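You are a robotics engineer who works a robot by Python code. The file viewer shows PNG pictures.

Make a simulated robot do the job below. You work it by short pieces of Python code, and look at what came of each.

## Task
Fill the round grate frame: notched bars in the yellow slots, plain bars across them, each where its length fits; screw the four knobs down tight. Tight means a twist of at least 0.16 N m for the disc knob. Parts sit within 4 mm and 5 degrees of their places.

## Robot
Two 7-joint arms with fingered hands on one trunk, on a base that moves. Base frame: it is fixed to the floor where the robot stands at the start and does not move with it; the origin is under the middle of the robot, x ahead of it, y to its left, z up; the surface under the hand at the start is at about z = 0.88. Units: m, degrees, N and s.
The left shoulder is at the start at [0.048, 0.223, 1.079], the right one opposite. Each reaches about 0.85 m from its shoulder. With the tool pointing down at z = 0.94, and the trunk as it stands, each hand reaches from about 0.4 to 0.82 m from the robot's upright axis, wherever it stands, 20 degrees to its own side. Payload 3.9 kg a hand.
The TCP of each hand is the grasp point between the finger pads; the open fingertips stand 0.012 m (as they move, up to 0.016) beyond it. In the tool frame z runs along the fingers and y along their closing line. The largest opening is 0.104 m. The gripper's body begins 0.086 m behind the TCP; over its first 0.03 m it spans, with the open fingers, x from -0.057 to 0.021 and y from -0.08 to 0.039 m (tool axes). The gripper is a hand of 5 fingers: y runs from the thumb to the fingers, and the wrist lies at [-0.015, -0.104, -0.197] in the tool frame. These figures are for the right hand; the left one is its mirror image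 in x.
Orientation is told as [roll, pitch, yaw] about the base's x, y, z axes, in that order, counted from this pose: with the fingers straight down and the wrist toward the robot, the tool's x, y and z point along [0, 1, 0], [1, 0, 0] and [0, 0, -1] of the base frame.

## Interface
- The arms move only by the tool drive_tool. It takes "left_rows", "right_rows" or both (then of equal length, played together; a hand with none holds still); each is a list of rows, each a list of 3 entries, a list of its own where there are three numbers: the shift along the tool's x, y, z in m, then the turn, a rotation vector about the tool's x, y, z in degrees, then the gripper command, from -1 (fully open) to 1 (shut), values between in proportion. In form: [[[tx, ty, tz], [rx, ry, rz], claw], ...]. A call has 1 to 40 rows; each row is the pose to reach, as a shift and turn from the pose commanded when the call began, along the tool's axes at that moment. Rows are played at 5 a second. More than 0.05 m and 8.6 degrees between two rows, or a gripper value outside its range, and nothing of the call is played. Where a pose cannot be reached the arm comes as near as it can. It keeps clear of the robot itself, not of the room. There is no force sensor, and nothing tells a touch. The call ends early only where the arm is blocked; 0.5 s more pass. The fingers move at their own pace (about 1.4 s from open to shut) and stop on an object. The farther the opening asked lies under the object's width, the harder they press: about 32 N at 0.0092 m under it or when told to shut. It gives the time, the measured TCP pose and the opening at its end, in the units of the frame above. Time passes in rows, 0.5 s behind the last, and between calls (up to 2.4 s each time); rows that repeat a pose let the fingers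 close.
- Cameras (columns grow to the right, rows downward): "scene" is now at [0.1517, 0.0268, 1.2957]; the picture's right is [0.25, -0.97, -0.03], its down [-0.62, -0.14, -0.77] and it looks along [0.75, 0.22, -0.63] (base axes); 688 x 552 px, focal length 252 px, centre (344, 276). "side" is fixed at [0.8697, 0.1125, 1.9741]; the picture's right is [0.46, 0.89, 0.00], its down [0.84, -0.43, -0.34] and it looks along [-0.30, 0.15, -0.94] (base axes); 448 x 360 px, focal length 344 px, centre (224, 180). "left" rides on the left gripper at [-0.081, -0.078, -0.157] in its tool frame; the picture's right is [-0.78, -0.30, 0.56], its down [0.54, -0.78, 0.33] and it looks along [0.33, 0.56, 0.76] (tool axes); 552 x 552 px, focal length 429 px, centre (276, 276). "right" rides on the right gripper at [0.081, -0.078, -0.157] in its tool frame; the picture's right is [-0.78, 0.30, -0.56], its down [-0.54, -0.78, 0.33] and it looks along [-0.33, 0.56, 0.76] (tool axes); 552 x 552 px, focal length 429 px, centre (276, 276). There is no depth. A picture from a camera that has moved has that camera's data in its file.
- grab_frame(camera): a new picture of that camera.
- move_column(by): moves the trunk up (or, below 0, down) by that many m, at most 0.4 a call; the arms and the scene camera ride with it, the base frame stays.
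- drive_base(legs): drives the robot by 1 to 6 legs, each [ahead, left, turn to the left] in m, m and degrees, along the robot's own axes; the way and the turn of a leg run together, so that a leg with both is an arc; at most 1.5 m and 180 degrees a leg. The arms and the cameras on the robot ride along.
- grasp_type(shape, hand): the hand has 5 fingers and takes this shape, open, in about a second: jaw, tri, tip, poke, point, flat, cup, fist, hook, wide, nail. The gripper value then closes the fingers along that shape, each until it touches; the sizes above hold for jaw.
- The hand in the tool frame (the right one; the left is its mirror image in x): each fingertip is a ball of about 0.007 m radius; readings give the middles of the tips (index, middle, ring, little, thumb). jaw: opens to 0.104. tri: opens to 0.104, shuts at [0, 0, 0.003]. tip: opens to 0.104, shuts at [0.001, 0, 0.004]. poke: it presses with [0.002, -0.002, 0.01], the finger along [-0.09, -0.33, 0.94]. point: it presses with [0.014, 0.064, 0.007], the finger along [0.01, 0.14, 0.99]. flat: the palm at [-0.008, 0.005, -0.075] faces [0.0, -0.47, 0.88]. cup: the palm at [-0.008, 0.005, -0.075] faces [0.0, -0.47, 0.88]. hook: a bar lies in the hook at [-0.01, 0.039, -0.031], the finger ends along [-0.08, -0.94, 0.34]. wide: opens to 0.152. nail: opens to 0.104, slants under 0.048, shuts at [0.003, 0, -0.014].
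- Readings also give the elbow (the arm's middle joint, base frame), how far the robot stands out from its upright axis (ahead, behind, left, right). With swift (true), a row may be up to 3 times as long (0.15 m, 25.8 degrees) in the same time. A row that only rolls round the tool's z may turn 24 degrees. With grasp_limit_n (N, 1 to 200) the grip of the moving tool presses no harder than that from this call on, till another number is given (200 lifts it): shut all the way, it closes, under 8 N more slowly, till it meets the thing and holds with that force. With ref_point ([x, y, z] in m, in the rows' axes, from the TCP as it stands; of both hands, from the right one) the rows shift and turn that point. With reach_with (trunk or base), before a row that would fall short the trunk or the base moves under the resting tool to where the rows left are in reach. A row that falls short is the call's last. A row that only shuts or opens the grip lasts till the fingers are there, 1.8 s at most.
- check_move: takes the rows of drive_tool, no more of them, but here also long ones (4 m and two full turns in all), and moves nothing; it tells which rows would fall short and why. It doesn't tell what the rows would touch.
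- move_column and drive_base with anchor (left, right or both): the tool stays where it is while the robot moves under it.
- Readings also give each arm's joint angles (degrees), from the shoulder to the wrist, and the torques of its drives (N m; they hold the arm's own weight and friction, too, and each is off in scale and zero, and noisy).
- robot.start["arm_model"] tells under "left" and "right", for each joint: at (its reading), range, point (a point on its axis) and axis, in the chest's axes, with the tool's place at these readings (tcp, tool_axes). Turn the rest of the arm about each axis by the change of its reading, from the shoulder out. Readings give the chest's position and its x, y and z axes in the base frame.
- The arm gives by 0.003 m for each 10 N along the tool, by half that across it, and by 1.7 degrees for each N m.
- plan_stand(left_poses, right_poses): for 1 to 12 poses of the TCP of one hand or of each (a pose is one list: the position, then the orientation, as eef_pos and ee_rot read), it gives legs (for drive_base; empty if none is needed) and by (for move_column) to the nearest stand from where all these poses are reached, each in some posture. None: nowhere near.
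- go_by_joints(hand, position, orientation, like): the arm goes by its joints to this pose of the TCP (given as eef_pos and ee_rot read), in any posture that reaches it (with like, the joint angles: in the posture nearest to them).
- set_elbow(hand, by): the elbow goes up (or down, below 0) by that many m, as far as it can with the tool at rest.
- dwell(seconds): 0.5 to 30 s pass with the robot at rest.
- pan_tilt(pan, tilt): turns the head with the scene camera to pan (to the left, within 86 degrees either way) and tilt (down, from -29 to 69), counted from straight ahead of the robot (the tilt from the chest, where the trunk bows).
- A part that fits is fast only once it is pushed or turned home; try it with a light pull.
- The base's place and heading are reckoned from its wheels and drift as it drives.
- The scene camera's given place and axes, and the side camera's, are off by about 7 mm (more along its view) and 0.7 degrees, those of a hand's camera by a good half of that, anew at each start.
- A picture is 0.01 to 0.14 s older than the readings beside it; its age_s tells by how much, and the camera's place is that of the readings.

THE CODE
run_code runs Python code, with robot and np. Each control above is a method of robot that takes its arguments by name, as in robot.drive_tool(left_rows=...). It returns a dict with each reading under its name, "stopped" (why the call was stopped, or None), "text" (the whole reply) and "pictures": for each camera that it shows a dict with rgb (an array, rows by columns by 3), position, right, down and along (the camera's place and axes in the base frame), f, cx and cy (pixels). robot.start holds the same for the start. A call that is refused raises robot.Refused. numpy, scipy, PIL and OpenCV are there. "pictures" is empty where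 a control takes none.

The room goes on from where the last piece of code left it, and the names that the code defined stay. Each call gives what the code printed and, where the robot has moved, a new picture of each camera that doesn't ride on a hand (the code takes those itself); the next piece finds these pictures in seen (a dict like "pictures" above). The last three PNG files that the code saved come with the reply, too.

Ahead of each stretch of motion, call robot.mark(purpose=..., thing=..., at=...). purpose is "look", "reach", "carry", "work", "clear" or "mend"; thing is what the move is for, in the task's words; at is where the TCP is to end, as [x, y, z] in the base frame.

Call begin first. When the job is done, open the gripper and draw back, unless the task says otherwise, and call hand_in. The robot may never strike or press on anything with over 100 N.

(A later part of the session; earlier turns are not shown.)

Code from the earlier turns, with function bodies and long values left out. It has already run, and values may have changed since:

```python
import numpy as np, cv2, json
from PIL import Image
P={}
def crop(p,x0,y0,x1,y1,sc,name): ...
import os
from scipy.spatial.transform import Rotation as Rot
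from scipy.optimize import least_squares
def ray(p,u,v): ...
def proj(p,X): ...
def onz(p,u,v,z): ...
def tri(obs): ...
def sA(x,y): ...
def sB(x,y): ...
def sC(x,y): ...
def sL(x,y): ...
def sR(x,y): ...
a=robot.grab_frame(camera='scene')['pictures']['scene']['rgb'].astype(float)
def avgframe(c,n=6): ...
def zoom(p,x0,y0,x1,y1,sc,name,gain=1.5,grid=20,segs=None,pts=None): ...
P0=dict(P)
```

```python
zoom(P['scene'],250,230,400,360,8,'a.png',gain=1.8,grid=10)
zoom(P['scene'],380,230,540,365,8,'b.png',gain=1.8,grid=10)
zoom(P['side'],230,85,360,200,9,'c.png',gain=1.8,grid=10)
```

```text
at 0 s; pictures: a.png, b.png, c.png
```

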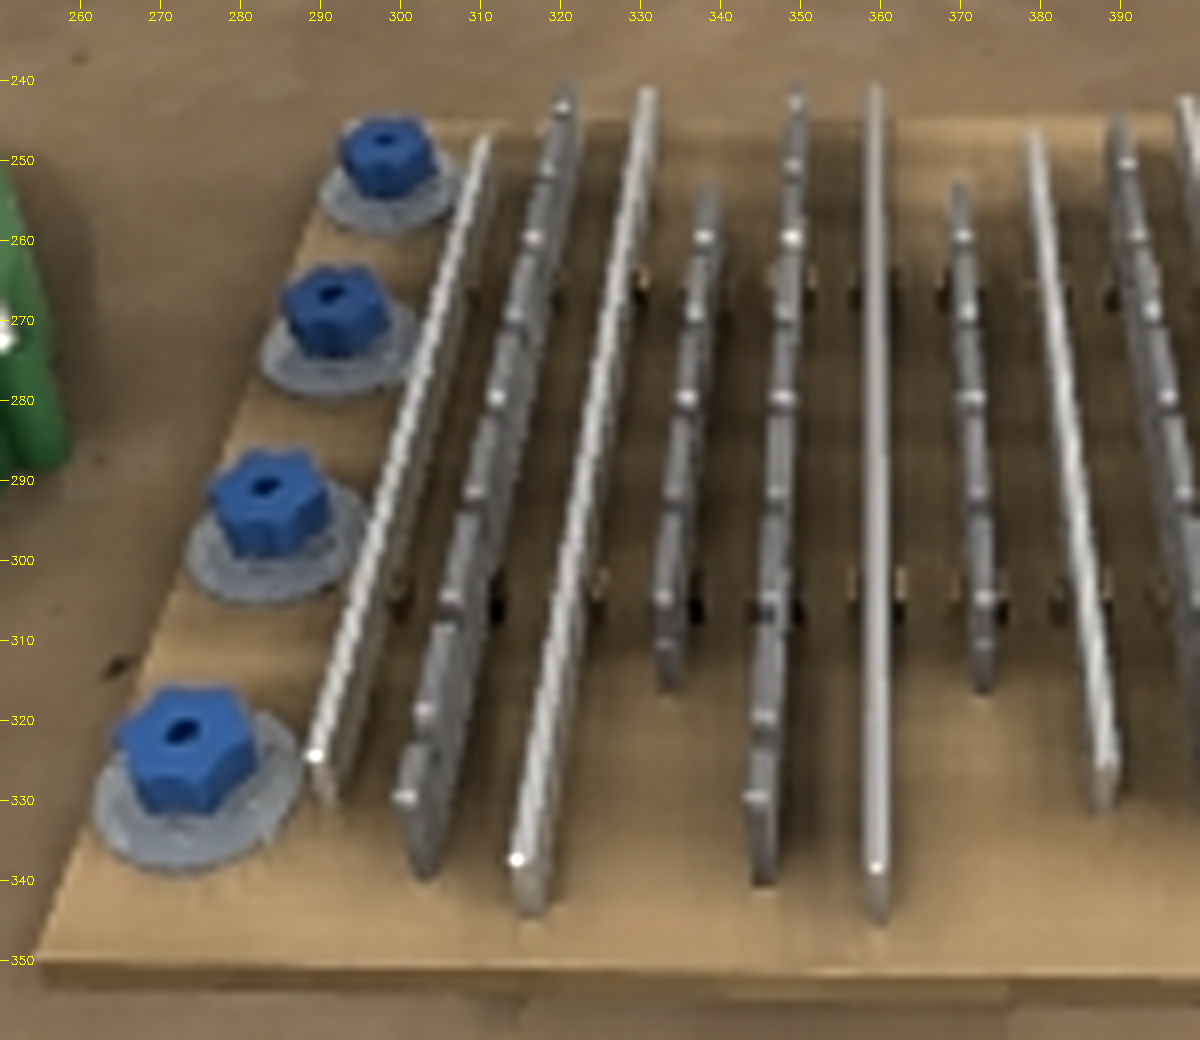

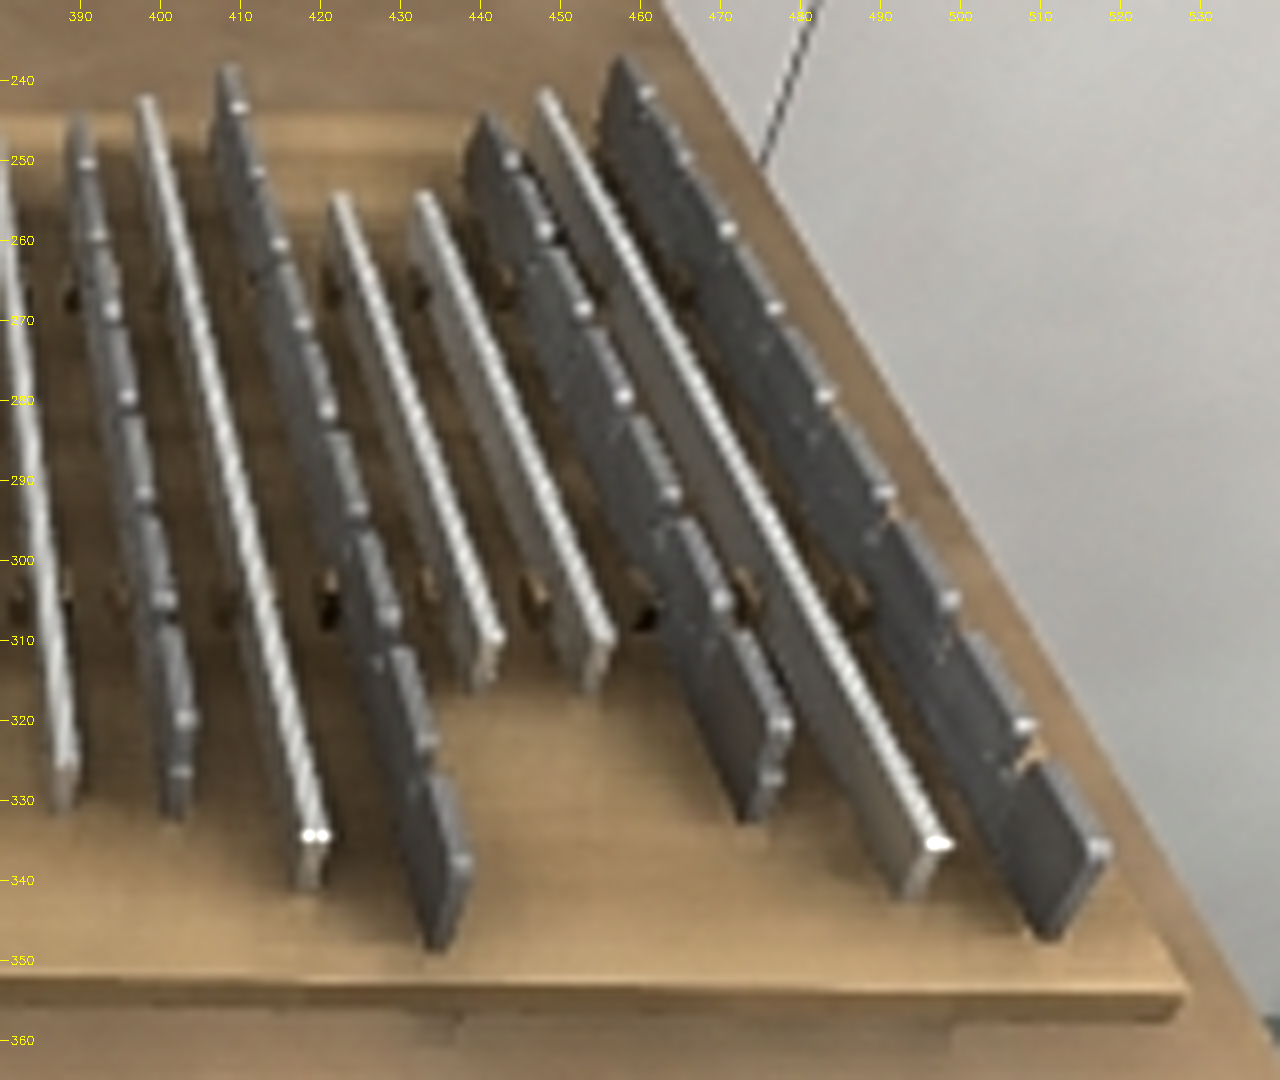

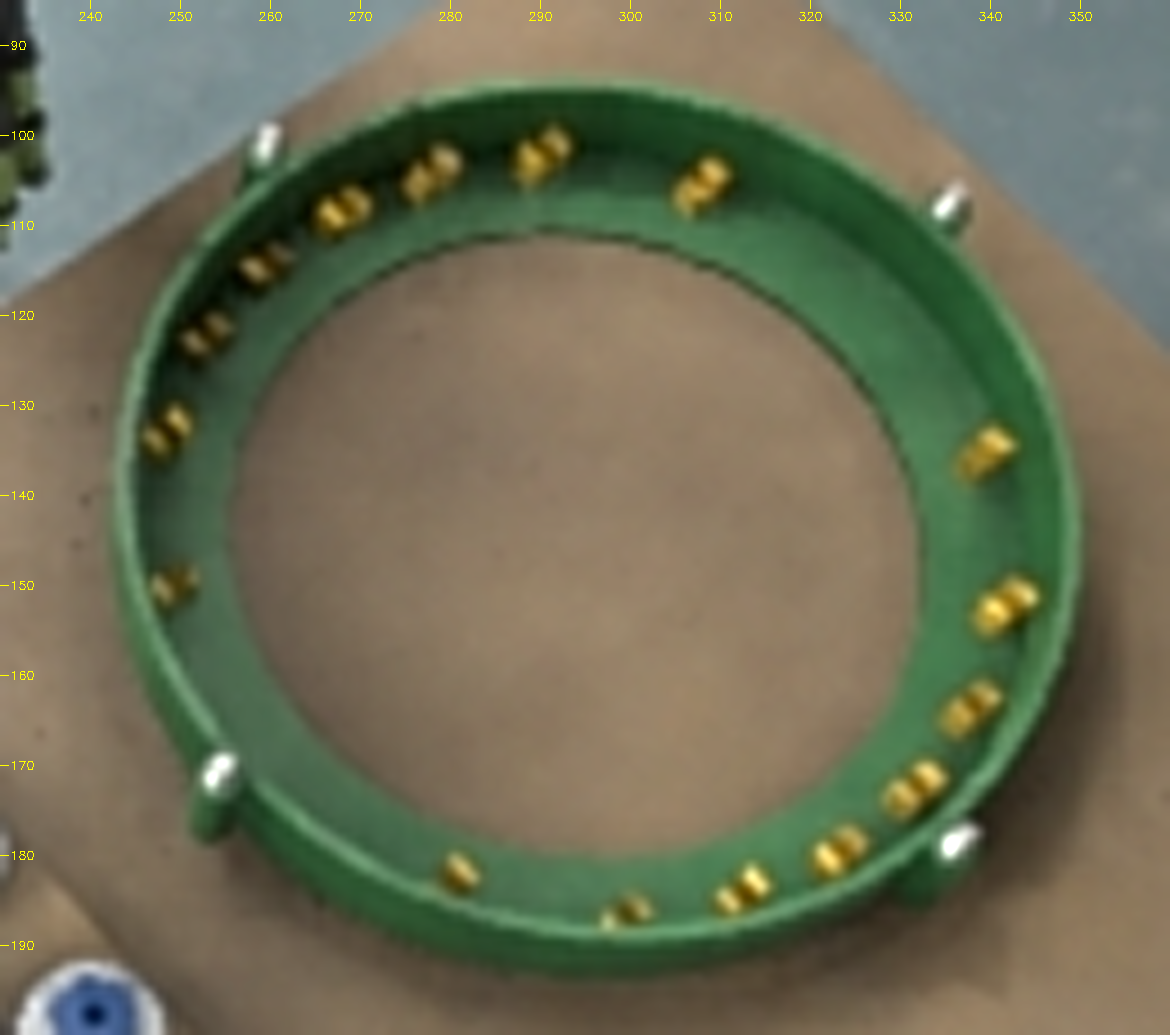

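```python
def px(c,x0,y0,sc): return lambda x,y:(c,x0+x/sc,y0+y/sc)
La=px('left',272,0,5);Lb=px('left',352,180,5);Rc=px('right',0,180,4);Sa=px('scene',250,230,8);Sb=px('scene',380,230,8);Sc=px('side',230,85,9);S4=px('side',60,70,4);R2=px('right',0,0,2);L2=px('left',0,0,2);SA=px('scene',70,210,5)
PL=[0,2,5,7,9,11,12,14];NO=[1,3,4,6,8,10,13,15]
obs=[]
def add(name,*o):
    for q in o: obs.append((name,)+q)
add(('F',0),La(248,779),Sa(483,137),S4(767,632));add(('N',0),Lb(651,612),Sa(316,755),S4(547,374));add(('Nb',0),Sa(328,803),Lb(668,645))
add(('F',1),La(266,648));add(('N',1),Lb(856,570),Sa(406,797));add(('Nb',1),Sa(425,877),Lb(879,626))
add(('F',2),La(334,568),Sa(648,88),R2(58,247),S4(740,708));add(('N',2),Sa(521,859),S4(471,385));add(('Nb',2),Sa(531,914))
add(('F',4),La(501,399),R2(157,302));add(('N',4),Sa(757,797));add(('Nb',4),Sa(764,884))
add(('F',5),La(566,320),Sa(876,86),R2(210,317),S4(658,777));add(('N',5),Sa(876,867),S4(390,445));add(('Nb',5),Sa(878,922))
add(('F',7),La(816,190),Rc(572,79),Sa(1034,131),S4(574,794));add(('N',7),Rc(245,1078),Sa(1108,760),S4(358,515));add(('Nb',7),Sa(1102,813))
add(('F',9),Rc(756,99),Sb(146,97),S4(533,866));add(('N',9),Rc(462,1217),Sb(316,835),S4(287,538));add(('Nb',9),Sb(308,890))
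add(('F',10),Rc(847,116),Sb(229,66));add(('N',10),Rc(571,1308),Sb(461,860));add(('Nb',10),Sb(436,950))
add(('F',11),Rc(873,328),Sb(339,194),S4(423,847));add(('N',11),Rc(738,985),Sb(493,636),S4(273,641));add(('Nb',11),Sb(478,692))
add(('F',12),Rc(949,358),Sb(424,192),S4(392,870));add(('N',12),Rc(833,1005),Sb(604,636),S4(244,662));add(('Nb',12),Sb(588,692))
add(('F',14),Rc(1109,262),Sb(545,90),S4(381,993));add(('N',14),Sb(938,843),S4(140,648));add(('Nb',14),Sb(910,899))
add(('F',15),Sb(622,57));add(('N',15),Sb(1100,848));add(('Nb',15),Sb(1046,938))
add(('k',0),Lb(482,718),Sa(182,732),S4(581,353));add(('k',1),Lb(183,413),Sa(266,487),S4(651,431));add(('k',2),La(346,1074),Sa(331,294),S4(722,512));add(('k',3),La(158,882),Sa(386,140),S4(796,596))
add(('t',0),Lb(587,1043),Sa(37,959),S4(573,306));add(('t',1),La(46,911),S4(860,627));add(('t',2),Sb(1187,992),S4(78,668))
add(('s',0),Sc(222,765),SA(893,290),L2(586,565));add(('s',1),Sc(268,135),SA(233,600),L2(500,1083));add(('s',2),Sc(953,197),SA(164,296));add(('s',3),Sc(962,838),SA(700,105))
par=dict(tx=0.59,ty=0.06,tyaw=12.,tz=0.887,hP=0.02,hN=0.03,hk=0.025,pitch=0.028,fx=0.516,fy=0.567,fyaw=12.,rs=0.187,zs=0.933)
for i in range(16): par[f'L{i}']=0.14
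for i in range(4): par[f'ku{i}']=-0.135+0.09*i;par[f'kv{i}']=0.24
par.update(tu=0.18,tv0=0.27,tv1=-0.24)
for c in P0:
    for j in range(6): par[f'{c}{j}']=0.
def R2d(a):
    a=np.radians(a);return np.array([[np.cos(a),-np.sin(a),0],[np.sin(a),np.cos(a),0],[0,0,1]])
def camcorr(p,e):
    B=np.stack([p['right'],p['down'],p['along']],1)
    U,_,Vt=np.linalg.svd(B);B=U@Vt
    q=dict(p);q['position']=p['position']+B@e[:3];B=B@Rot.from_rotvec(np.radians(e[3:])).as_matrix()
    q['right'],q['down'],q['along']=B.T;return q
def mpt(m,n):
    k,i=n
    T=lambda u,v,z:np.array([m['tx'],m['ty'],m['tz']])+R2d(m['tyaw'])@[u,v,z]
    if k in('F','N','Nb'):
        h=0 if k=='Nb' else (m['hP'] if i in PL else m['hN'])
        return T(m[f'L{i}']*(1 if k=='F' else -1),(7.5-i)*m['pitch'],h)
    if k=='k': return T(m[f'ku{i}'],m[f'kv{i}'],m['hk'])
    if k=='t': return [T(-m['tu'],m['tv0'],0),T(m['tu'],m['tv0'],0),T(-m['tu'],m['tv1'],0)][i]
    if k=='s': return np.array([m['fx'],m['fy'],m['zs']])+R2d(m['fyaw']-90-90*i)@[m['rs'],0,0]
keys=list(par)
def res(x,show=False):
    m=dict(zip(keys,x));r=[]
    C={c:camcorr(P0[c],np.array([m[f'{c}{j}'] for j in range(6)])) for c in P0}
    for n,c,u,v in obs:
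        e=proj(C[c],mpt(m,n))-[u,v];r+=list(e/0.4)
        if show and np.abs(e).max()>0.8:print(n,c,e)
    for c in P0:
        k=1 if c in('scene','side') else .55
        r+=[m[f'{c}{j}']/(k*s_) for j,s_ in enumerate([.004,.004,.007,.4,.4,.4])]
    r+=[(m[f'L{i}']-0.14)/1 for i in range(16)]
    return np.array(r)
sol=least_squares(res,[par[k] for k in keys],loss='soft_l1',x_scale='jac');res(sol.x,True)
M=dict(zip(keys,sol.x));cov=np.linalg.pinv(sol.jac.T@sol.jac)
for k,sd in zip(keys,np.sqrt(np.diag(cov))):print(k,round(M[k],4),round(sd,4),end=' | ')
```

```text
('Nb', 1) left [-0.3601 -1.0456]
('F', 10) right [ 1.2202 -7.0984]
('F', 10) scene [-0.916  -1.5947]
('t', 1) left [ 0.2105 -0.8958]
('t', 1) side [0.469  0.9584]
tx 0.6092 0.0043 | ty 0.0577 0.0022 | tyaw 12.4495 0.2051 | tz 0.8941 0.0066 | hP 0.0216 0.0006 | hN 0.03 0.0007 | hk 0.0242 0.0009 | pitch 0.0275 0.0002 | fx 0.5043 0.0044 | fy 0.5655 0.0042 | fyaw 12.2539 0.2313 | rs 0.1864 0.0017 | zs 0.9413 0.0062 | L0 0.1403 0.0013 | L1 0.1609 0.0014 | L2 0.1719 0.0015 | L3 0.14 1.0 | L4 0.1604 0.0015 | L5 0.1725 0.0015 | L6 0.14 1.0 | L7 0.1403 0.0013 | L8 0.14 1.0 | L9 0.1618 0.0014 | L10 0.1766 0.0017 | L11 0.1 0.0009 | L12 0.1 0.0009 | L13 0.14 1.0 | L14 0.1622 0.0015 | L15 0.1708 0.0017 | ku0 -0.1361 0.0013 | kv0 0.2409 0.0022 | ku1 -0.0458 0.0008 | kv1 0.2409 0.0022 | ku2 0.0449 0.0009 | kv2 0.2413 0.0022 | ku3 0.1349 0.0015 | kv3 0.2412 0.0022 | tu 0.1855 0.0016 | tv0 0.2687 0.0024 | tv1 -0.2294 0.0021 | scene0 -0.0003 0.0023 | scene1 0.0053 0.0034 | scene2 -0.0047 0.0042 | scene3 0.2977 0.1092 | scene4 -0.7043 0.186 | scene5 0.1466 0.1351 | side0 -0.0008 0.0034 | side1 -0.0033 0.0048 | side2 -0.001 0.0061 | side3 0.2798 0.2607 | side4 -0.2789 0.1902 | side5 -0.0289 0.206 | left0 0.0003 0.0019 | left1 -0.0012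 0.0022 | left2 -0.0113 0.0046 | left3 -0.3809 0.1982 | left4 0.044 0.1696 | left5 0.1251 0.1702 | right0 -0.0011 0.0021 | right1 -0.0022 0.0026 | right2 0.011 0.0046 | right3 0.0834 0.188 | right4 0.026 0.1496 | right5 0.7053 0.2112 |
at 0 s; pictures: none, as the robot has not moved
```

```python
AM=robot.start['arm_model']
R0=np.array([[0,1,0],[1,0,0],[0,0,-1.]]).T
def rpy2R(r): return Rot.from_euler('xyz',r,degrees=True).as_matrix()@R0
def R2rpy(R): return Rot.from_matrix(R@R0.T).as_euler('xyz',degrees=True)
def rod(a,t):
    K=np.array([[0,-a[2],a[1]],[a[2],0,-a[0]],[-a[1],a[0],0]]);return np.eye(3)+np.sin(t)*K+(1-np.cos(t))*K@K
ARM={h:dict(at=np.array(AM[h]['at']),rng=np.array(AM[h]['range']),pt=np.array(AM[h]['point']),ax=np.array(AM[h]['axis'])/np.linalg.norm(AM[h]['axis'],axis=1)[:,None],tcp=np.array(AM[h]['tcp']),R=np.array(AM[h]['tool_axes']).T) for h in AM}
def fk(h,q,full=False):
    A=ARM[h];R=np.eye(3);t=np.zeros(3);pts=[];axs=[]
    for i in range(7):
        pts.append(R@A['pt'][i]+t);axs.append(R@A['ax'][i])
        Ri=rod(A['ax'][i],np.radians(q[i]-A['at'][i]));ti=A['pt'][i]-Ri@A['pt'][i]
        t=R@ti+t;R=R@Ri
    if full: return R@A['tcp']+t,R@A['R'],np.array(pts),np.array(axs)
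    return R@A['tcp']+t,R@A['R']
s=robot.start;Cp=np.array(s['chest position']);CR=np.array(s['chest axes']).T
for h in ARM:
    p,R,pts,axs=fk(h,s[h+'_joint angles'],True);print(Cp+CR@p,R2rpy(CR@R));print((pts@CR.T+Cp));print('wrist in tool',R.T@(pts[5]-p),R.T@axs[6])
TY=12.35
def W(u,v,z): return R2d(TY)@[u,v,z]
def pose(u,v,z,yaw): return list(map(float,W(u,v,z)))+[0.,0.,TY+yaw]
tests={'notched R':[pose(.607,-.28,.92,90),pose(.607,.105,.92,90),pose(.614,.585,.92,90),pose(.614,.305,.92,90)],
'notched R1':[pose(.607,-.28,.92,90),pose(.614,.465,.92,90)],
'plain R':[pose(.607,-.252,.92,90),pose(.607,.133,.92,90),pose(.474,.445,.93,0),pose(.754,.445,.93,0)]}
for k,v in tests.items():
    print(k,robot.plan_stand(right_poses=v))
print(robot.plan_stand(left_poses=[pose(.607,-.252,.92,-90),pose(.607,.133,.92,-90),pose(.474,.445,.93,0),pose(.754,.445,.93,0)]))
# table edge and base front
for uv in[(14,358),(552,382)]: print('table front',R2d(-TY)@onz(P['scene'],*uv,0.88))
for z in(0.1,0.2,0.3):print('base front',onz(P['scene'],358,528,z))
```

```text
[0.3695 0.3145 1.1627] [-0.0694  0.0164  0.1126]
[[0.0476 0.1538 1.0781]
 [0.0476 0.2233 1.0781]
 [0.0416 0.309  1.126 ]
 [0.0428 0.5033 1.2493]
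 [0.1177 0.4568 1.2941]
 [0.265  0.3295 1.36  ]
 [0.2981 0.3295 1.316 ]]
wrist in tool [ 0.015  -0.1045 -0.1972] [ 0.     -0.6019 -0.7986]
[0.5009 0.0175 1.2148] [ 0.063   0.1497 -0.0606]
[[ 0.0476 -0.1532  1.0781]
 [ 0.0476 -0.2228  1.0781]
 [ 0.1252 -0.2378  1.1364]
 [ 0.3063 -0.2535  1.2775]
 [ 0.3456 -0.1777  1.3274]
 [ 0.397   0.0024  1.4123]
 [ 0.43    0.0024  1.3683]]
wrist in tool [-0.015  -0.1044 -0.1973] [0.     0.6018 0.7986]
notched R {'stopped': None, 'text': 'legs: [[0.075, 0.15, 0.0], [0.0, 0.0, 60.0]]\nby: 0.0', 'legs': [[0.075, 0.15, 0.0], [0.0, 0.0, 60.0]], 'by': 0.0, 'pictures': {}}
notched R1 {'stopped': None, 'text': 'legs: [[0.075, 0.15, 0.0], [0.0, 0.0, 60.0]]\nby: 0.0', 'legs': [[0.075, 0.15, 0.0], [0.0, 0.0, 60.0]], 'by': 0.0, 'pictures': {}}
plain R {'stopped': None, 'text': 'legs: [[0.075, 0.15, 0.0], [0.0, 0.0, 60.0]]\nby: 0.0', 'legs': [[0.075, 0.15, 0.0], [0.0, 0.0, 60.0]], 'by': 0.0, 'pictures': {}}
{'stopped': None, 'text': 'legs: [[0.075, 0.0, 0.0], [0.0, 0.0, -15.0]]\nby: 0.0', 'legs': [[0.075, 0.0, 0.0], [0.0, 0.0, -15.0]], 'by': 0.0, 'pictures': {}}
table front [0.4086 0.6656 0.88  ]
table front [ 0.3824 -0.3334  0.88  ]
base front [0.2715 0.0488 0.1   ]
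base front [0.2615 0.047  0.2   ]
base front [0.2514 0.0451 0.3   ]
at 0 s; pictures: scene, side
```

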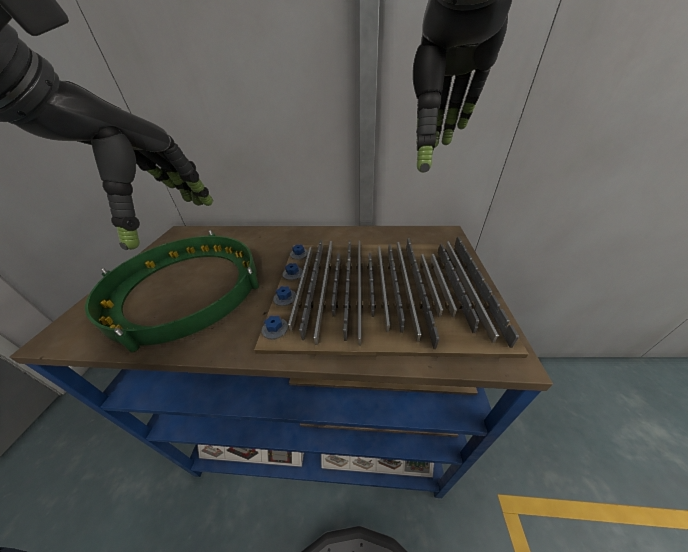

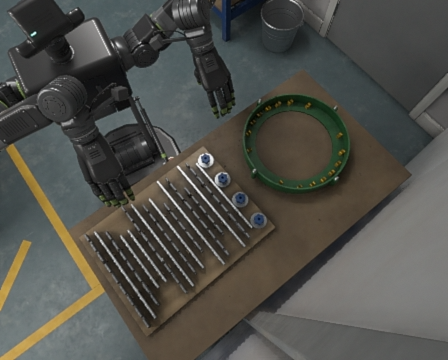

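```python
C={c:camcorr(P0[c],np.array([M[f'{c}{j}'] for j in range(6)])) for c in P0}
def polysegs(p,X,col=(255,0,0)):
    uv=proj(p,X);return [(uv[i],uv[i+1],col) for i in range(len(uv)-1)]
def circ(c,r,n=90):
    t=np.linspace(0,2*np.pi,n+1);return np.array(c)+np.stack([r*np.cos(t),r*np.sin(t),0*t],1)
zoom(P['side'],0,0,260,240,5,'a.png',gain=2,segs=polysegs(C['side'],circ([0,0,0.25],0.27)))
zoom(P['scene'],0,340,688,552,2,'b.png',gain=2,segs=polysegs(C['scene'],circ([0,0,0.25],0.26)))
```

```text
at 0 s; pictures: a.png, b.png
```

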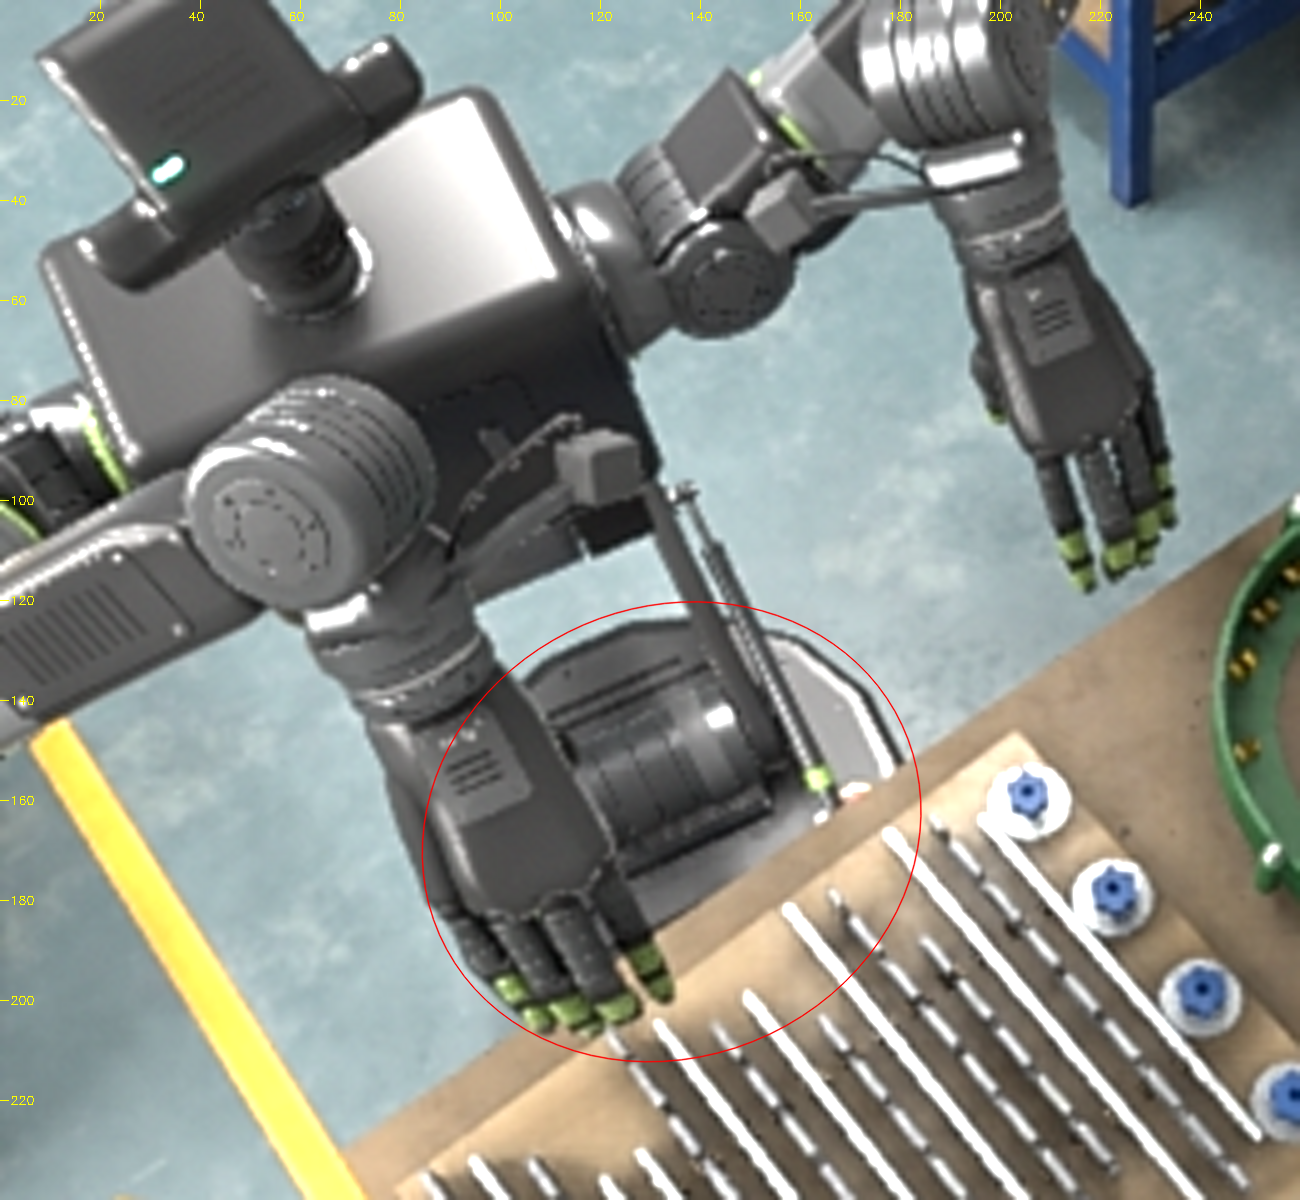

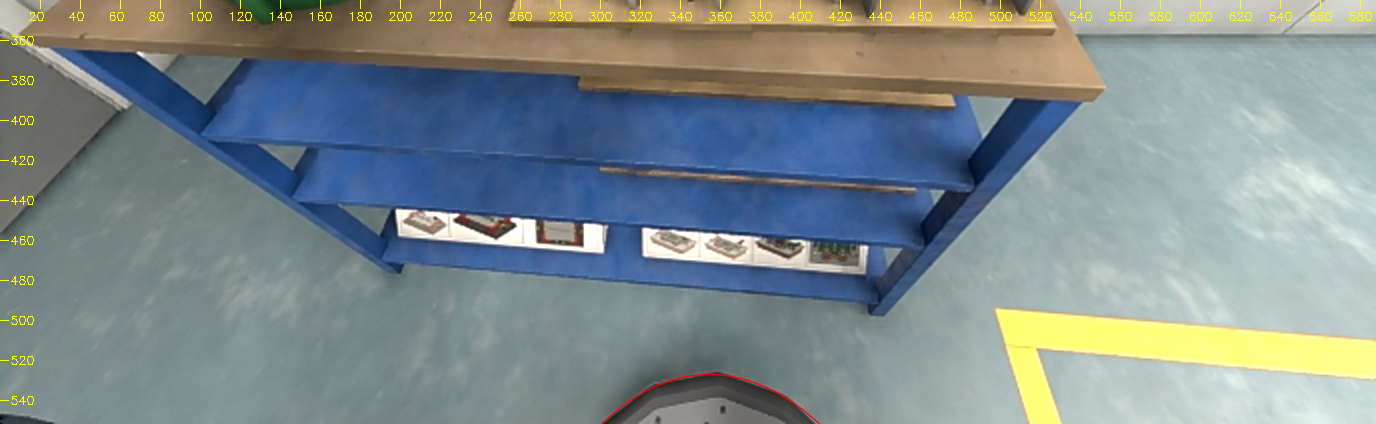

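```python
def ik(h,p,R,q0,it=60,nullgain=0.0):
    q=np.array(q0,float);A=ARM[h];lo,hi=A['rng'].T;mid=(lo+hi)/2;half=(hi-lo)/2
    for k in range(it):
        pp,RR,pts,axs=fk(h,q,True)
        e=np.r_[p-pp,0.3*Rot.from_matrix(R@RR.T).as_rotvec()]
        J=np.r_[np.cross(axs,pp-pts).T,0.3*axs.T]
        Ji=J.T@np.linalg.inv(J@J.T+1e-5*np.eye(6))
        dq=Ji@e
        if nullgain and k<it-5:
            d1=(q-lo)/57.3;d2=(hi-q)/57.3
            g=np.exp(-d1/0.25)-np.exp(-d2/0.25)
            dq+=(np.eye(7)-Ji@J)@g*nullgain
        dq*=min(1,0.25/np.abs(dq).max())
        q=np.clip(q+np.degrees(dq),lo,hi)
        if not nullgain and np.linalg.norm(e)<1e-5:break
    pp,RR=fk(h,q);err=np.linalg.norm(np.r_[p-pp,0.3*Rot.from_matrix(R@RR.T).as_rotvec()])
    return q,err,np.minimum(q-lo,hi-q)
def rel(st,u,v,z,yaw):
    us,vs,hd,dz=st
    p=R2d(-hd)@[u-us,v-vs,z-dz];return p,rpy2R([0,0,yaw-hd])
def chest(p,R): return CR.T@(p-Cp),CR.T@R
T=[(.607,-.28,.92,90),(.607,-.28,1.02,90),(.607,.133,.92,90),(.614,.305,.92,90),(.614,.585,.92,90),(.614,.585,1.02,90),(.614,.445,1.0,45),(.474,.445,.93,0),(.474,.445,1.0,0),(.754,.445,.93,0),(.754,.445,1.0,0)]
q0=np.array(s['right_joint angles'])
import itertools,time
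t0=time.time();out=[]
for vs,hd,dz in itertools.product([.1,.17,.24,.31],[15,30,45,60],[0,0.1]):
    st=(0.07,vs,hd,dz);q=q0;ms=[]
    for t in T:
        q,err,mg=ik('right',*chest(*rel(st,*t)),q,it=30,nullgain=0.5);ms.append(-int(err*1000) if err>.002 else int(mg.min()))
    print(st,ms,min(ms))
print(time.time()-t0)
```

```text
(0.07, 0.1, 15, 0) [-468, -424, -180, -170, -334, -316, 5, -43, -48, -167, -167] -468
(0.07, 0.1, 15, 0.1) [-526, -459, -210, -193, -360, -350, -660, -756, -613, -795, -567] -795
(0.07, 0.1, 30, 0) [-468, -425, -155, -109, -260, -248, -567, -686, -699, -704, -540] -704
(0.07, 0.1, 30, 0.1) [-528, -469, -184, -125, -283, -261, -644, -699, -749, -780, -152] -780
(0.07, 0.1, 45, 0) [-462, -549, -159, -73, -223, -190, 41, 24, 22, 36, 32] -549
(0.07, 0.1, 45, 0.1) [-505, -475, -188, -82, -217, -224, 47, 25, 24, 38, 37] -505
(0.07, 0.1, 60, 0) [-586, -671, -585, -505, -108, -106, 15, -40, -40, 5, 4] -671
(0.07, 0.1, 60, 0.1) [-541, -565, -202, -70, -90, -81, 40, 22, 21, 38, 32] -565
(0.07, 0.17, 15, 0) [-557, -577, -207, -167, -341, -323, -536, -687, -624, -672, -727] -727
(0.07, 0.17, 15, 0.1) [-618, -612, -243, -191, -352, -343, -625, -767, -733, -748, -698] -767
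(0.07, 0.17, 30, 0) [-542, -643, -622, -1137, -246, -223, 41, 24, 24, 26, 23] -1137
(0.07, 0.17, 30, 0.1) [-601, -584, -244, -139, -250, -242, 46, 23, 23, 26, 26] -601
(0.07, 0.17, 45, 0) [-565, -656, -498, -469, -550, -534, -388, -485, -470, -378, -362] -656
(0.07, 0.17, 45, 0.1) [-577, -641, -240, -114, -117, -105, 41, 24, 24, 40, 35] -641
(0.07, 0.17, 60, 0) [-666, -675, -201, -102, -47, -54, 30, 18, 16, 28, 23] -675
(0.07, 0.17, 60, 0.1) [-678, -733, -801, -675, -85, -58, 25, -7, 0, 12, 14] -801
(0.07, 0.24, 15, 0) [-666, -638, -531, -625, -777, -568, -593, -668, -493, -478, -556] -777
(0.07, 0.24, 15, 0.1) [-683, -633, -285, -206, -354, -304, 37, 18, 19, 12, 13] -683
(0.07, 0.24, 30, 0) [-672, -650, -268, -143, -144, -152, 41, 27, 25, 38, 34] -672
(0.07, 0.24, 30, 0.1) [-717, -699, -318, -170, -162, -144, 44, 26, 27, 41, 39] -717
(0.07, 0.24, 45, 0) [-706, -674, -236, -144, -73, -77, 34, 20, 20, 33, 28] -706
(0.07, 0.24, 45, 0.1) [-672, -703, -288, -167, -81, -73, 30, 20, 20, 39, 34] -703
(0.07, 0.24, 60, 0) [-679, -686, -248, -143, -35, -38, 23, 8, 12, 25, 19] -686
(0.07, 0.24, 60, 0.1) [-735, -753, -819, -711, -42, -46, 18, 4, 7, 22, 24] -819
(0.07, 0.31, 15, 0) [-680, -664, -792, -645, -722, -558, -561, -696, -490, -791, -688] -792
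(0.07, 0.31, 15, 0.1) [-694, -672, -335, -234, -225, -200, 37, 28, 29, 29, 30] -694
(0.07, 0.31, 30, 0) [-689, -669, -317, -187, -115, -115, 38, 19, 22, 38, 33] -689
(0.07, 0.31, 30, 0.1) [-745, -729, -1026, -1095, -1242, -1046, -1365, -856, -974, -88, -88] -1365
(0.07, 0.31, 45, 0) [-708, -716, -562, -489, -491, -469, -354, -472, -456, -340, -306] -716
(0.07, 0.31, 45, 0.1) [-764, -730, -340, -227, -71, -65, 21, 7, 6, 37, 32] -764
(0.07, 0.31, 60, 0) [-694, -676, -302, -185, -42, -38, 16, -29, 1, 23, 15] -694
(0.07, 0.31, 60, 0.1) [-735, -748, -371, -238, -40, -41, 11, -31, -37, 34, 26] -748
11.564884662628174
at 0 s; pictures: none, as the robot has not moved
```

```python
def bfk(h,Q):
    A=ARM[h];n=len(Q);R=np.tile(np.eye(3),(n,1,1));t=np.zeros((n,3));pts=np.zeros((n,7,3));axs=np.zeros((n,7,3))
    for i in range(7):
        pts[:,i]=R@A['pt'][i]+t;axs[:,i]=R@A['ax'][i]
        a=A['ax'][i];K=np.array([[0,-a[2],a[1]],[a[2],0,-a[0]],[-a[1],a[0],0]]);th=np.radians(Q[:,i]-A['at'][i])[:,None,None]
        Ri=np.eye(3)+np.sin(th)*K+(1-np.cos(th))*(K@K);ti=A['pt'][i]-Ri@A['pt'][i]
        t=np.einsum('nij,nj->ni',R,ti)+t;R=R@Ri
    return R@A['tcp']+t,R@A['R'],pts,axs
def bik(h,Pp,Rr,Q,it=50,ng=0.4):
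    A=ARM[h];lo,hi=A['rng'].T;Q=Q.copy()
    for k in range(it+1):
        pp,RR,pts,axs=bfk(h,Q)
        e=np.c_[Pp-pp,0.3*Rot.from_matrix(Rr@RR.transpose(0,2,1)).as_rotvec()]
        if k==it:break
        J=np.concatenate([np.cross(axs,pp[:,None]-pts),0.3*axs],2).transpose(0,2,1)
        Ji=J.transpose(0,2,1)@np.linalg.inv(J@J.transpose(0,2,1)+1e-4*np.eye(6))
        dq=np.einsum('nij,nj->ni',Ji,e)
        if ng and k<it-8:
            g=np.exp(-(Q-lo)/15)-np.exp(-(hi-Q)/15)
            dq+=np.einsum('nij,nj->ni',np.eye(7)-Ji@J,g)*ng
        dq*=np.minimum(1,0.3/np.abs(dq).max(1,keepdims=True))
        Q=np.clip(Q+np.degrees(dq),lo,hi)
    return Q,np.linalg.norm(e,axis=1),np.minimum(Q-lo,hi-Q),pts
rng=np.random.default_rng(0)
def multi(h,poses,n=24):
    lo,hi=ARM[h]['rng'].T;m=len(poses)
    Pp=np.repeat([p for p,R in poses],n,0);Rr=np.repeat([R for p,R in poses],n,0)
    Q,e,mg,pts=bik(h,Pp,Rr,lo+(hi-lo)*(0.15+0.7*rng.random((m*n,7))))
    sc=np.where(e<.002,mg.min(1),-e*1000).reshape(m,n)
    return Q.reshape(m,n,7),sc,pts.reshape(m,n,7,3)
t0=time.time()
for vs,hd,dz in itertools.product([.1,.17,.24],[15,30,45,60],[0,0.18]):
    st=(0.07,vs,hd,dz)
    Q,sc,_=multi('right',[chest(*rel(st,*t)) for t in T]);ms=sc.max(1).astype(int)
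    print(st,ms,min(ms))
print(time.time()-t0)
st=(0.07,.17,45,0.1)
Q,sc,pts=multi('right',[chest(*rel(st,*t)) for t in T],40)
for t,q,c in zip(T,Q,sc):
    print(t);seen_=[]
    for j in np.argsort(-c):
        if c[j]>0 and all(np.abs(q[j]-a).max()>60 for a in seen_): seen_.append(q[j]);print('   ',q[j].round(),c[j].round())
```

```text
(0.07, 0.1, 15, 0) [  35   26   52   36 -156 -186    5  -39  -46 -149 -136] -186
(0.07, 0.1, 15, 0.18) [  39   33   57   33 -205 -163    8  -55  -43 -166 -144] -205
(0.07, 0.1, 30, 0) [ 32  25  38  45 -46 -58  31  15  14 -25 -34] -58
(0.07, 0.1, 30, 0.18) [ 48  40  43  56 -61 -47  33  14  15 -36 -26] -61
(0.07, 0.1, 45, 0) [18 13 27 43 20 -8 42 23 22 36 31] -8
(0.07, 0.1, 45, 0.18) [37 23 33 48 -9 20 47 26 25 34 38] -9
(0.07, 0.1, 60, 0) [15  7 21 31 56 40 32 20 18 29 26] 7
(0.07, 0.1, 60, 0.18) [22 19 26 37 50 57 41 20 22 43 39] 19
(0.07, 0.17, 15, 0) [  29   16   48   47 -105  -68   22    9    9  -48  -48] -105
(0.07, 0.17, 15, 0.18) [  35   26   53   45 -125 -111   23    9    9  -61  -39] -125
(0.07, 0.17, 30, 0) [ 29  16  35  48  10 -12  41  24  24  26  23] -12
(0.07, 0.17, 30, 0.18) [ 42  36  41  54 -13  10  46  22  23  22  26] -13
(0.07, 0.17, 45, 0) [23 13 26 35 45 42 41 24 21 33 29] 13
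(0.07, 0.17, 45, 0.18) [32 30 32 40 42 45 42 25 25 42 39] 25
(0.07, 0.17, 60, 0) [13  4 22 25 54 49 31 18 15 26 21] 4
(0.07, 0.17, 60, 0.18) [14 14 28 31 68 58 29 21 20 41 37] 14
(0.07, 0.24, 15, 0) [ 14 -27  47  53 -12 -32  35  20  21  12   7] -32
(0.07, 0.24, 15, 0.18) [  7  15  51  57 -24 -12  36  19  20   4  12] -24
(0.07, 0.24, 30, 0) [15  1 36 42 33 30 41 27 25 36 33] 1
(0.07, 0.24, 30, 0.18) [23 21 41 47 30 33 45 25 27 39 42] 21
(0.07, 0.24, 45, 0) [  8 -63  29  30  45  49  34  20  20  33  27] -63
(0.07, 0.24, 45, 0.18) [ 5 15 34 35 54 54 31 23 21 41 37] 5
(0.07, 0.24, 60, 0) [-48 -61  24  23  51  40  23   8  12  26  24] -61
(0.07, 0.24, 60, 0.18) [-28 -16  29  28  56  51  19  13   9  40  34] -28
8.530213832855225
(0.607, -0.28, 0.92, 90)
    [  30.  114. -105.   60.   15.   82.   35.] 33.0
    [  97.  123. -103.   60.  132.  -92. -112.] 23.0
    [139.  69.  93.  60.  63.  99.  14.] 16.0
    [  -2.  112.  -98.   60. -142.  -88. -157.] 15.0
    [ 146.   69.   91.   60. -121.  -97. -165.] 7.0
    [-53.  54.  84.  60. -78. 108.  77.] 7.0
    [ -52.   54.   84.   60.  102. -109. -103.] 6.0
(0.607, -0.28, 1.02, 90)
    [ 19. 124. -98.  61.  19.  91.  37.] 23.0
    [  83.  125.  -85.   61.  136. -100. -106.] 15.0
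    [ 155.   61.   77.   61. -123. -107. -163.] 8.0
    [152.  61.  77.  61.  60. 108.  16.] 7.0
(0.607, 0.133, 0.92, 90)
    [-25.  66.  38. 116. -86.  71. 144.] 28.0
    [-25.  66.  38. 116.  94. -71. -36.] 28.0
    [  8. 117. -36. 116. -26.  25. 105.] 28.0
    [ 44. 105. -58. 116. 121. -37. -49.] 28.0
    [ 89. 102. -94. 116. -70.  47. 138.] 28.0
    [126.   6. 124. 116.  92.  81.  20.] 23.0
(0.614, 0.305, 0.92, 90)
    [ 34.  53. -16. 108.  73. -78. -18.] 36.0
    [ 78.  73. -78. 108.  91. -49. -13.] 36.0
    [-44. 119.  27. 108. 117. -23. -24.] 22.0
    [-37. 131.  11. 108. -26.  14. 126.] 16.0
    [  32.   45.   -7.  108. -112.   86.  159.] 13.0
    [125. -15. 135. 108. 104.  73.  43.] 8.0
    [ 124.  -15.  134.  108.  -76.  -74. -137.] 8.0
    [ 116.   70. -123.  108.  -80.   36.  165.] 7.0
(0.614, 0.585, 0.92, 90)
    [ 92.  23. -91.  57.  95. -48. -14.] 46.0
    [ 66.   6. -23.  57.  42. -78. -27.] 29.0
    [ 106.   18. -124.   57.  -51.   34.  157.] 15.0
    [  69.   11.  -35.   57. -129.   74.  158.] 14.0
(0.614, 0.585, 1.02, 90)
    [102.  23. -92.  58. 101. -56. -12.] 46.0
    [ 116.   19. -123.   58.  -48.   43.  159.] 13.0
    [  79.   11.  -34.   58. -126.   83.  161.] 11.0
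(0.614, 0.445, 1.0, 45)
    [ 105.   46.  -97.  102. -117.   68. -117.] 42.0
    [ 90.  45. -76. 102.  56. -78.  57.] 37.0
    [-52. 141.  52. 102.  73. -50.  71.] 6.0
    [ -52.  141.   51.  102. -107.   50. -108.] 6.0
(0.474, 0.445, 0.93, 0)
    [ 114.   16. -118.  108. -108.   90.  -43.] 25.0
    [ 112.   17. -116.  108.   70.  -92.  137.] 23.0
    [  33.  -21.  -21.  108.  130.  115. -140.] 0.0
(0.474, 0.445, 1.0, 0)
    [ 124.   17. -116.  109.  -99.   90.  -47.] 25.0
    [ 123.   17. -115.  109.   81.  -91.  133.] 24.0
(0.754, 0.445, 0.93, 0)
    [  99.   32. -103.   67.   58.  -75.   88.] 40.0
    [  98.   32. -101.   67. -123.   76.  -92.] 39.0
    [ 60.   2.  -2.  67. -23. -92.  39.] 23.0
    [  61.   -6.   10.   67.  145.   88. -148.] 17.0
    [ 116.  -22.  138.   67.   32.   28. -147.] 1.0
(0.754, 0.445, 1.0, 0)
    [ 108.   32. -107.   67. -114.   78.  -95.] 37.0
    [101.  33. -93.  67.  57. -84.  82.] 31.0
    [ 67.  -3.   5.  67. -31. -96.  31.] 19.0
    [  68.   -7.   11.   67.  143.   94. -152.] 16.0
    [ 123.  -22.  138.   67.   32.   34. -149.] 1.0
at 0 s; pictures: none, as the robot has not moved
```

```python
LOG=[];VIEWS=[]
def brief(r,h='right'):
    print('t',r['clock'],'stopped',r['stopped'],'| pos',r[h+'_eef_pos'],'rot',r[h+'_ee_rot'],'open',r[h+'_opening'],'\n   q',r[h+'_joint angles'],'tau',r[h+'_joint torques'])
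def keep(r):
    global last,Cp,CR
    last=r;LOG.append({k:v for k,v in r.items() if k!='pictures'});Cp=np.array(r['chest position']);CR=np.array(r['chest axes']).T
    return r
def snap(cams,tag,n=3):
    out={}
    for c in cams:
        p=avgframe(c,n);p['cam']=c;p['tag']=tag;p['state']=LOG[-1];VIEWS.append(p);out[c]=p
    return out
keep(robot.start)
for c in P0: P0[c].update(cam=c,tag='start',state=LOG[-1]);VIEWS.append(P0[c])
robot.mark(purpose='reach',thing='notched bars',at=[0.5024,0.0197,1.3647])
r=keep(robot.move_column(by=0.15));print(r['text'])
P1=snap(['scene','left','right'],'up')
zoom(P1['left'],0,0,552,552,2,'a.png',gain=1.3,grid=50);zoom(P1['right'],0,0,552,552,2,'b.png',gain=1.1,grid=50)
```

```text
clock: 2.4
left_eef_pos: [0.3706, 0.3162, 1.3122]
left_ee_rot: [-0.2, 0.1, 0.0]
left_opening: 0.1037
left_shape: jaw
left_fingertips: [[-0.0058, 0.0582, 0.0029], [0.0112, 0.0595, 0.0041], [0.0284, 0.0605, -0.0001], [0.0417, 0.0572, -0.0187], [0.0005, -0.0595, 0.0017]]
left_joint angles: [4.5, 125.9, 28.1, 111.3, 115.2, -71.0, 35.7]
left_joint torques: [6.6, 9.92, 4.97, -5.09, -0.4, 0.56, 0.05]
left_elbow: [0.0178, 0.4812, 1.437]
right_eef_pos: [0.5025, 0.0194, 1.3654]
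right_ee_rot: [-0.3, 0.2, 0.0]
right_opening: 0.1033
right_shape: jaw
right_fingertips: [[0.0059, 0.058, 0.0029], [-0.0108, 0.0589, 0.004], [-0.028, 0.0585, -0.0002], [-0.0436, 0.0571, -0.0188], [0.0005, -0.0594, 0.0022]]
right_joint angles: [126.2, 6.5, -81.9, 64.6, -94.4, 96.8, -122.3]
right_joint torques: [14.34, 2.74, 7.32, -1.97, -0.71, -0.51, -0.05]
right_elbow: [0.2783, -0.2388, 1.4328]
trunk travel left (down, up): [-0.35, 0.041]
robot x, y, heading: [0.0003, -0.0003, 0.0]
stands out: [0.579, 0.335, 0.566, 0.309]
chest position: [-0.0262, 0.0022, 1.2345]
chest axes: [[1.0, 0.0, -0.0084], [0.0, 1.0, -0.0017], [0.0084, 0.0017, 1.0]]
head pan, tilt: [14.8, 31.8]
at 2 s; pictures: scene, side, a.png, b.png
```

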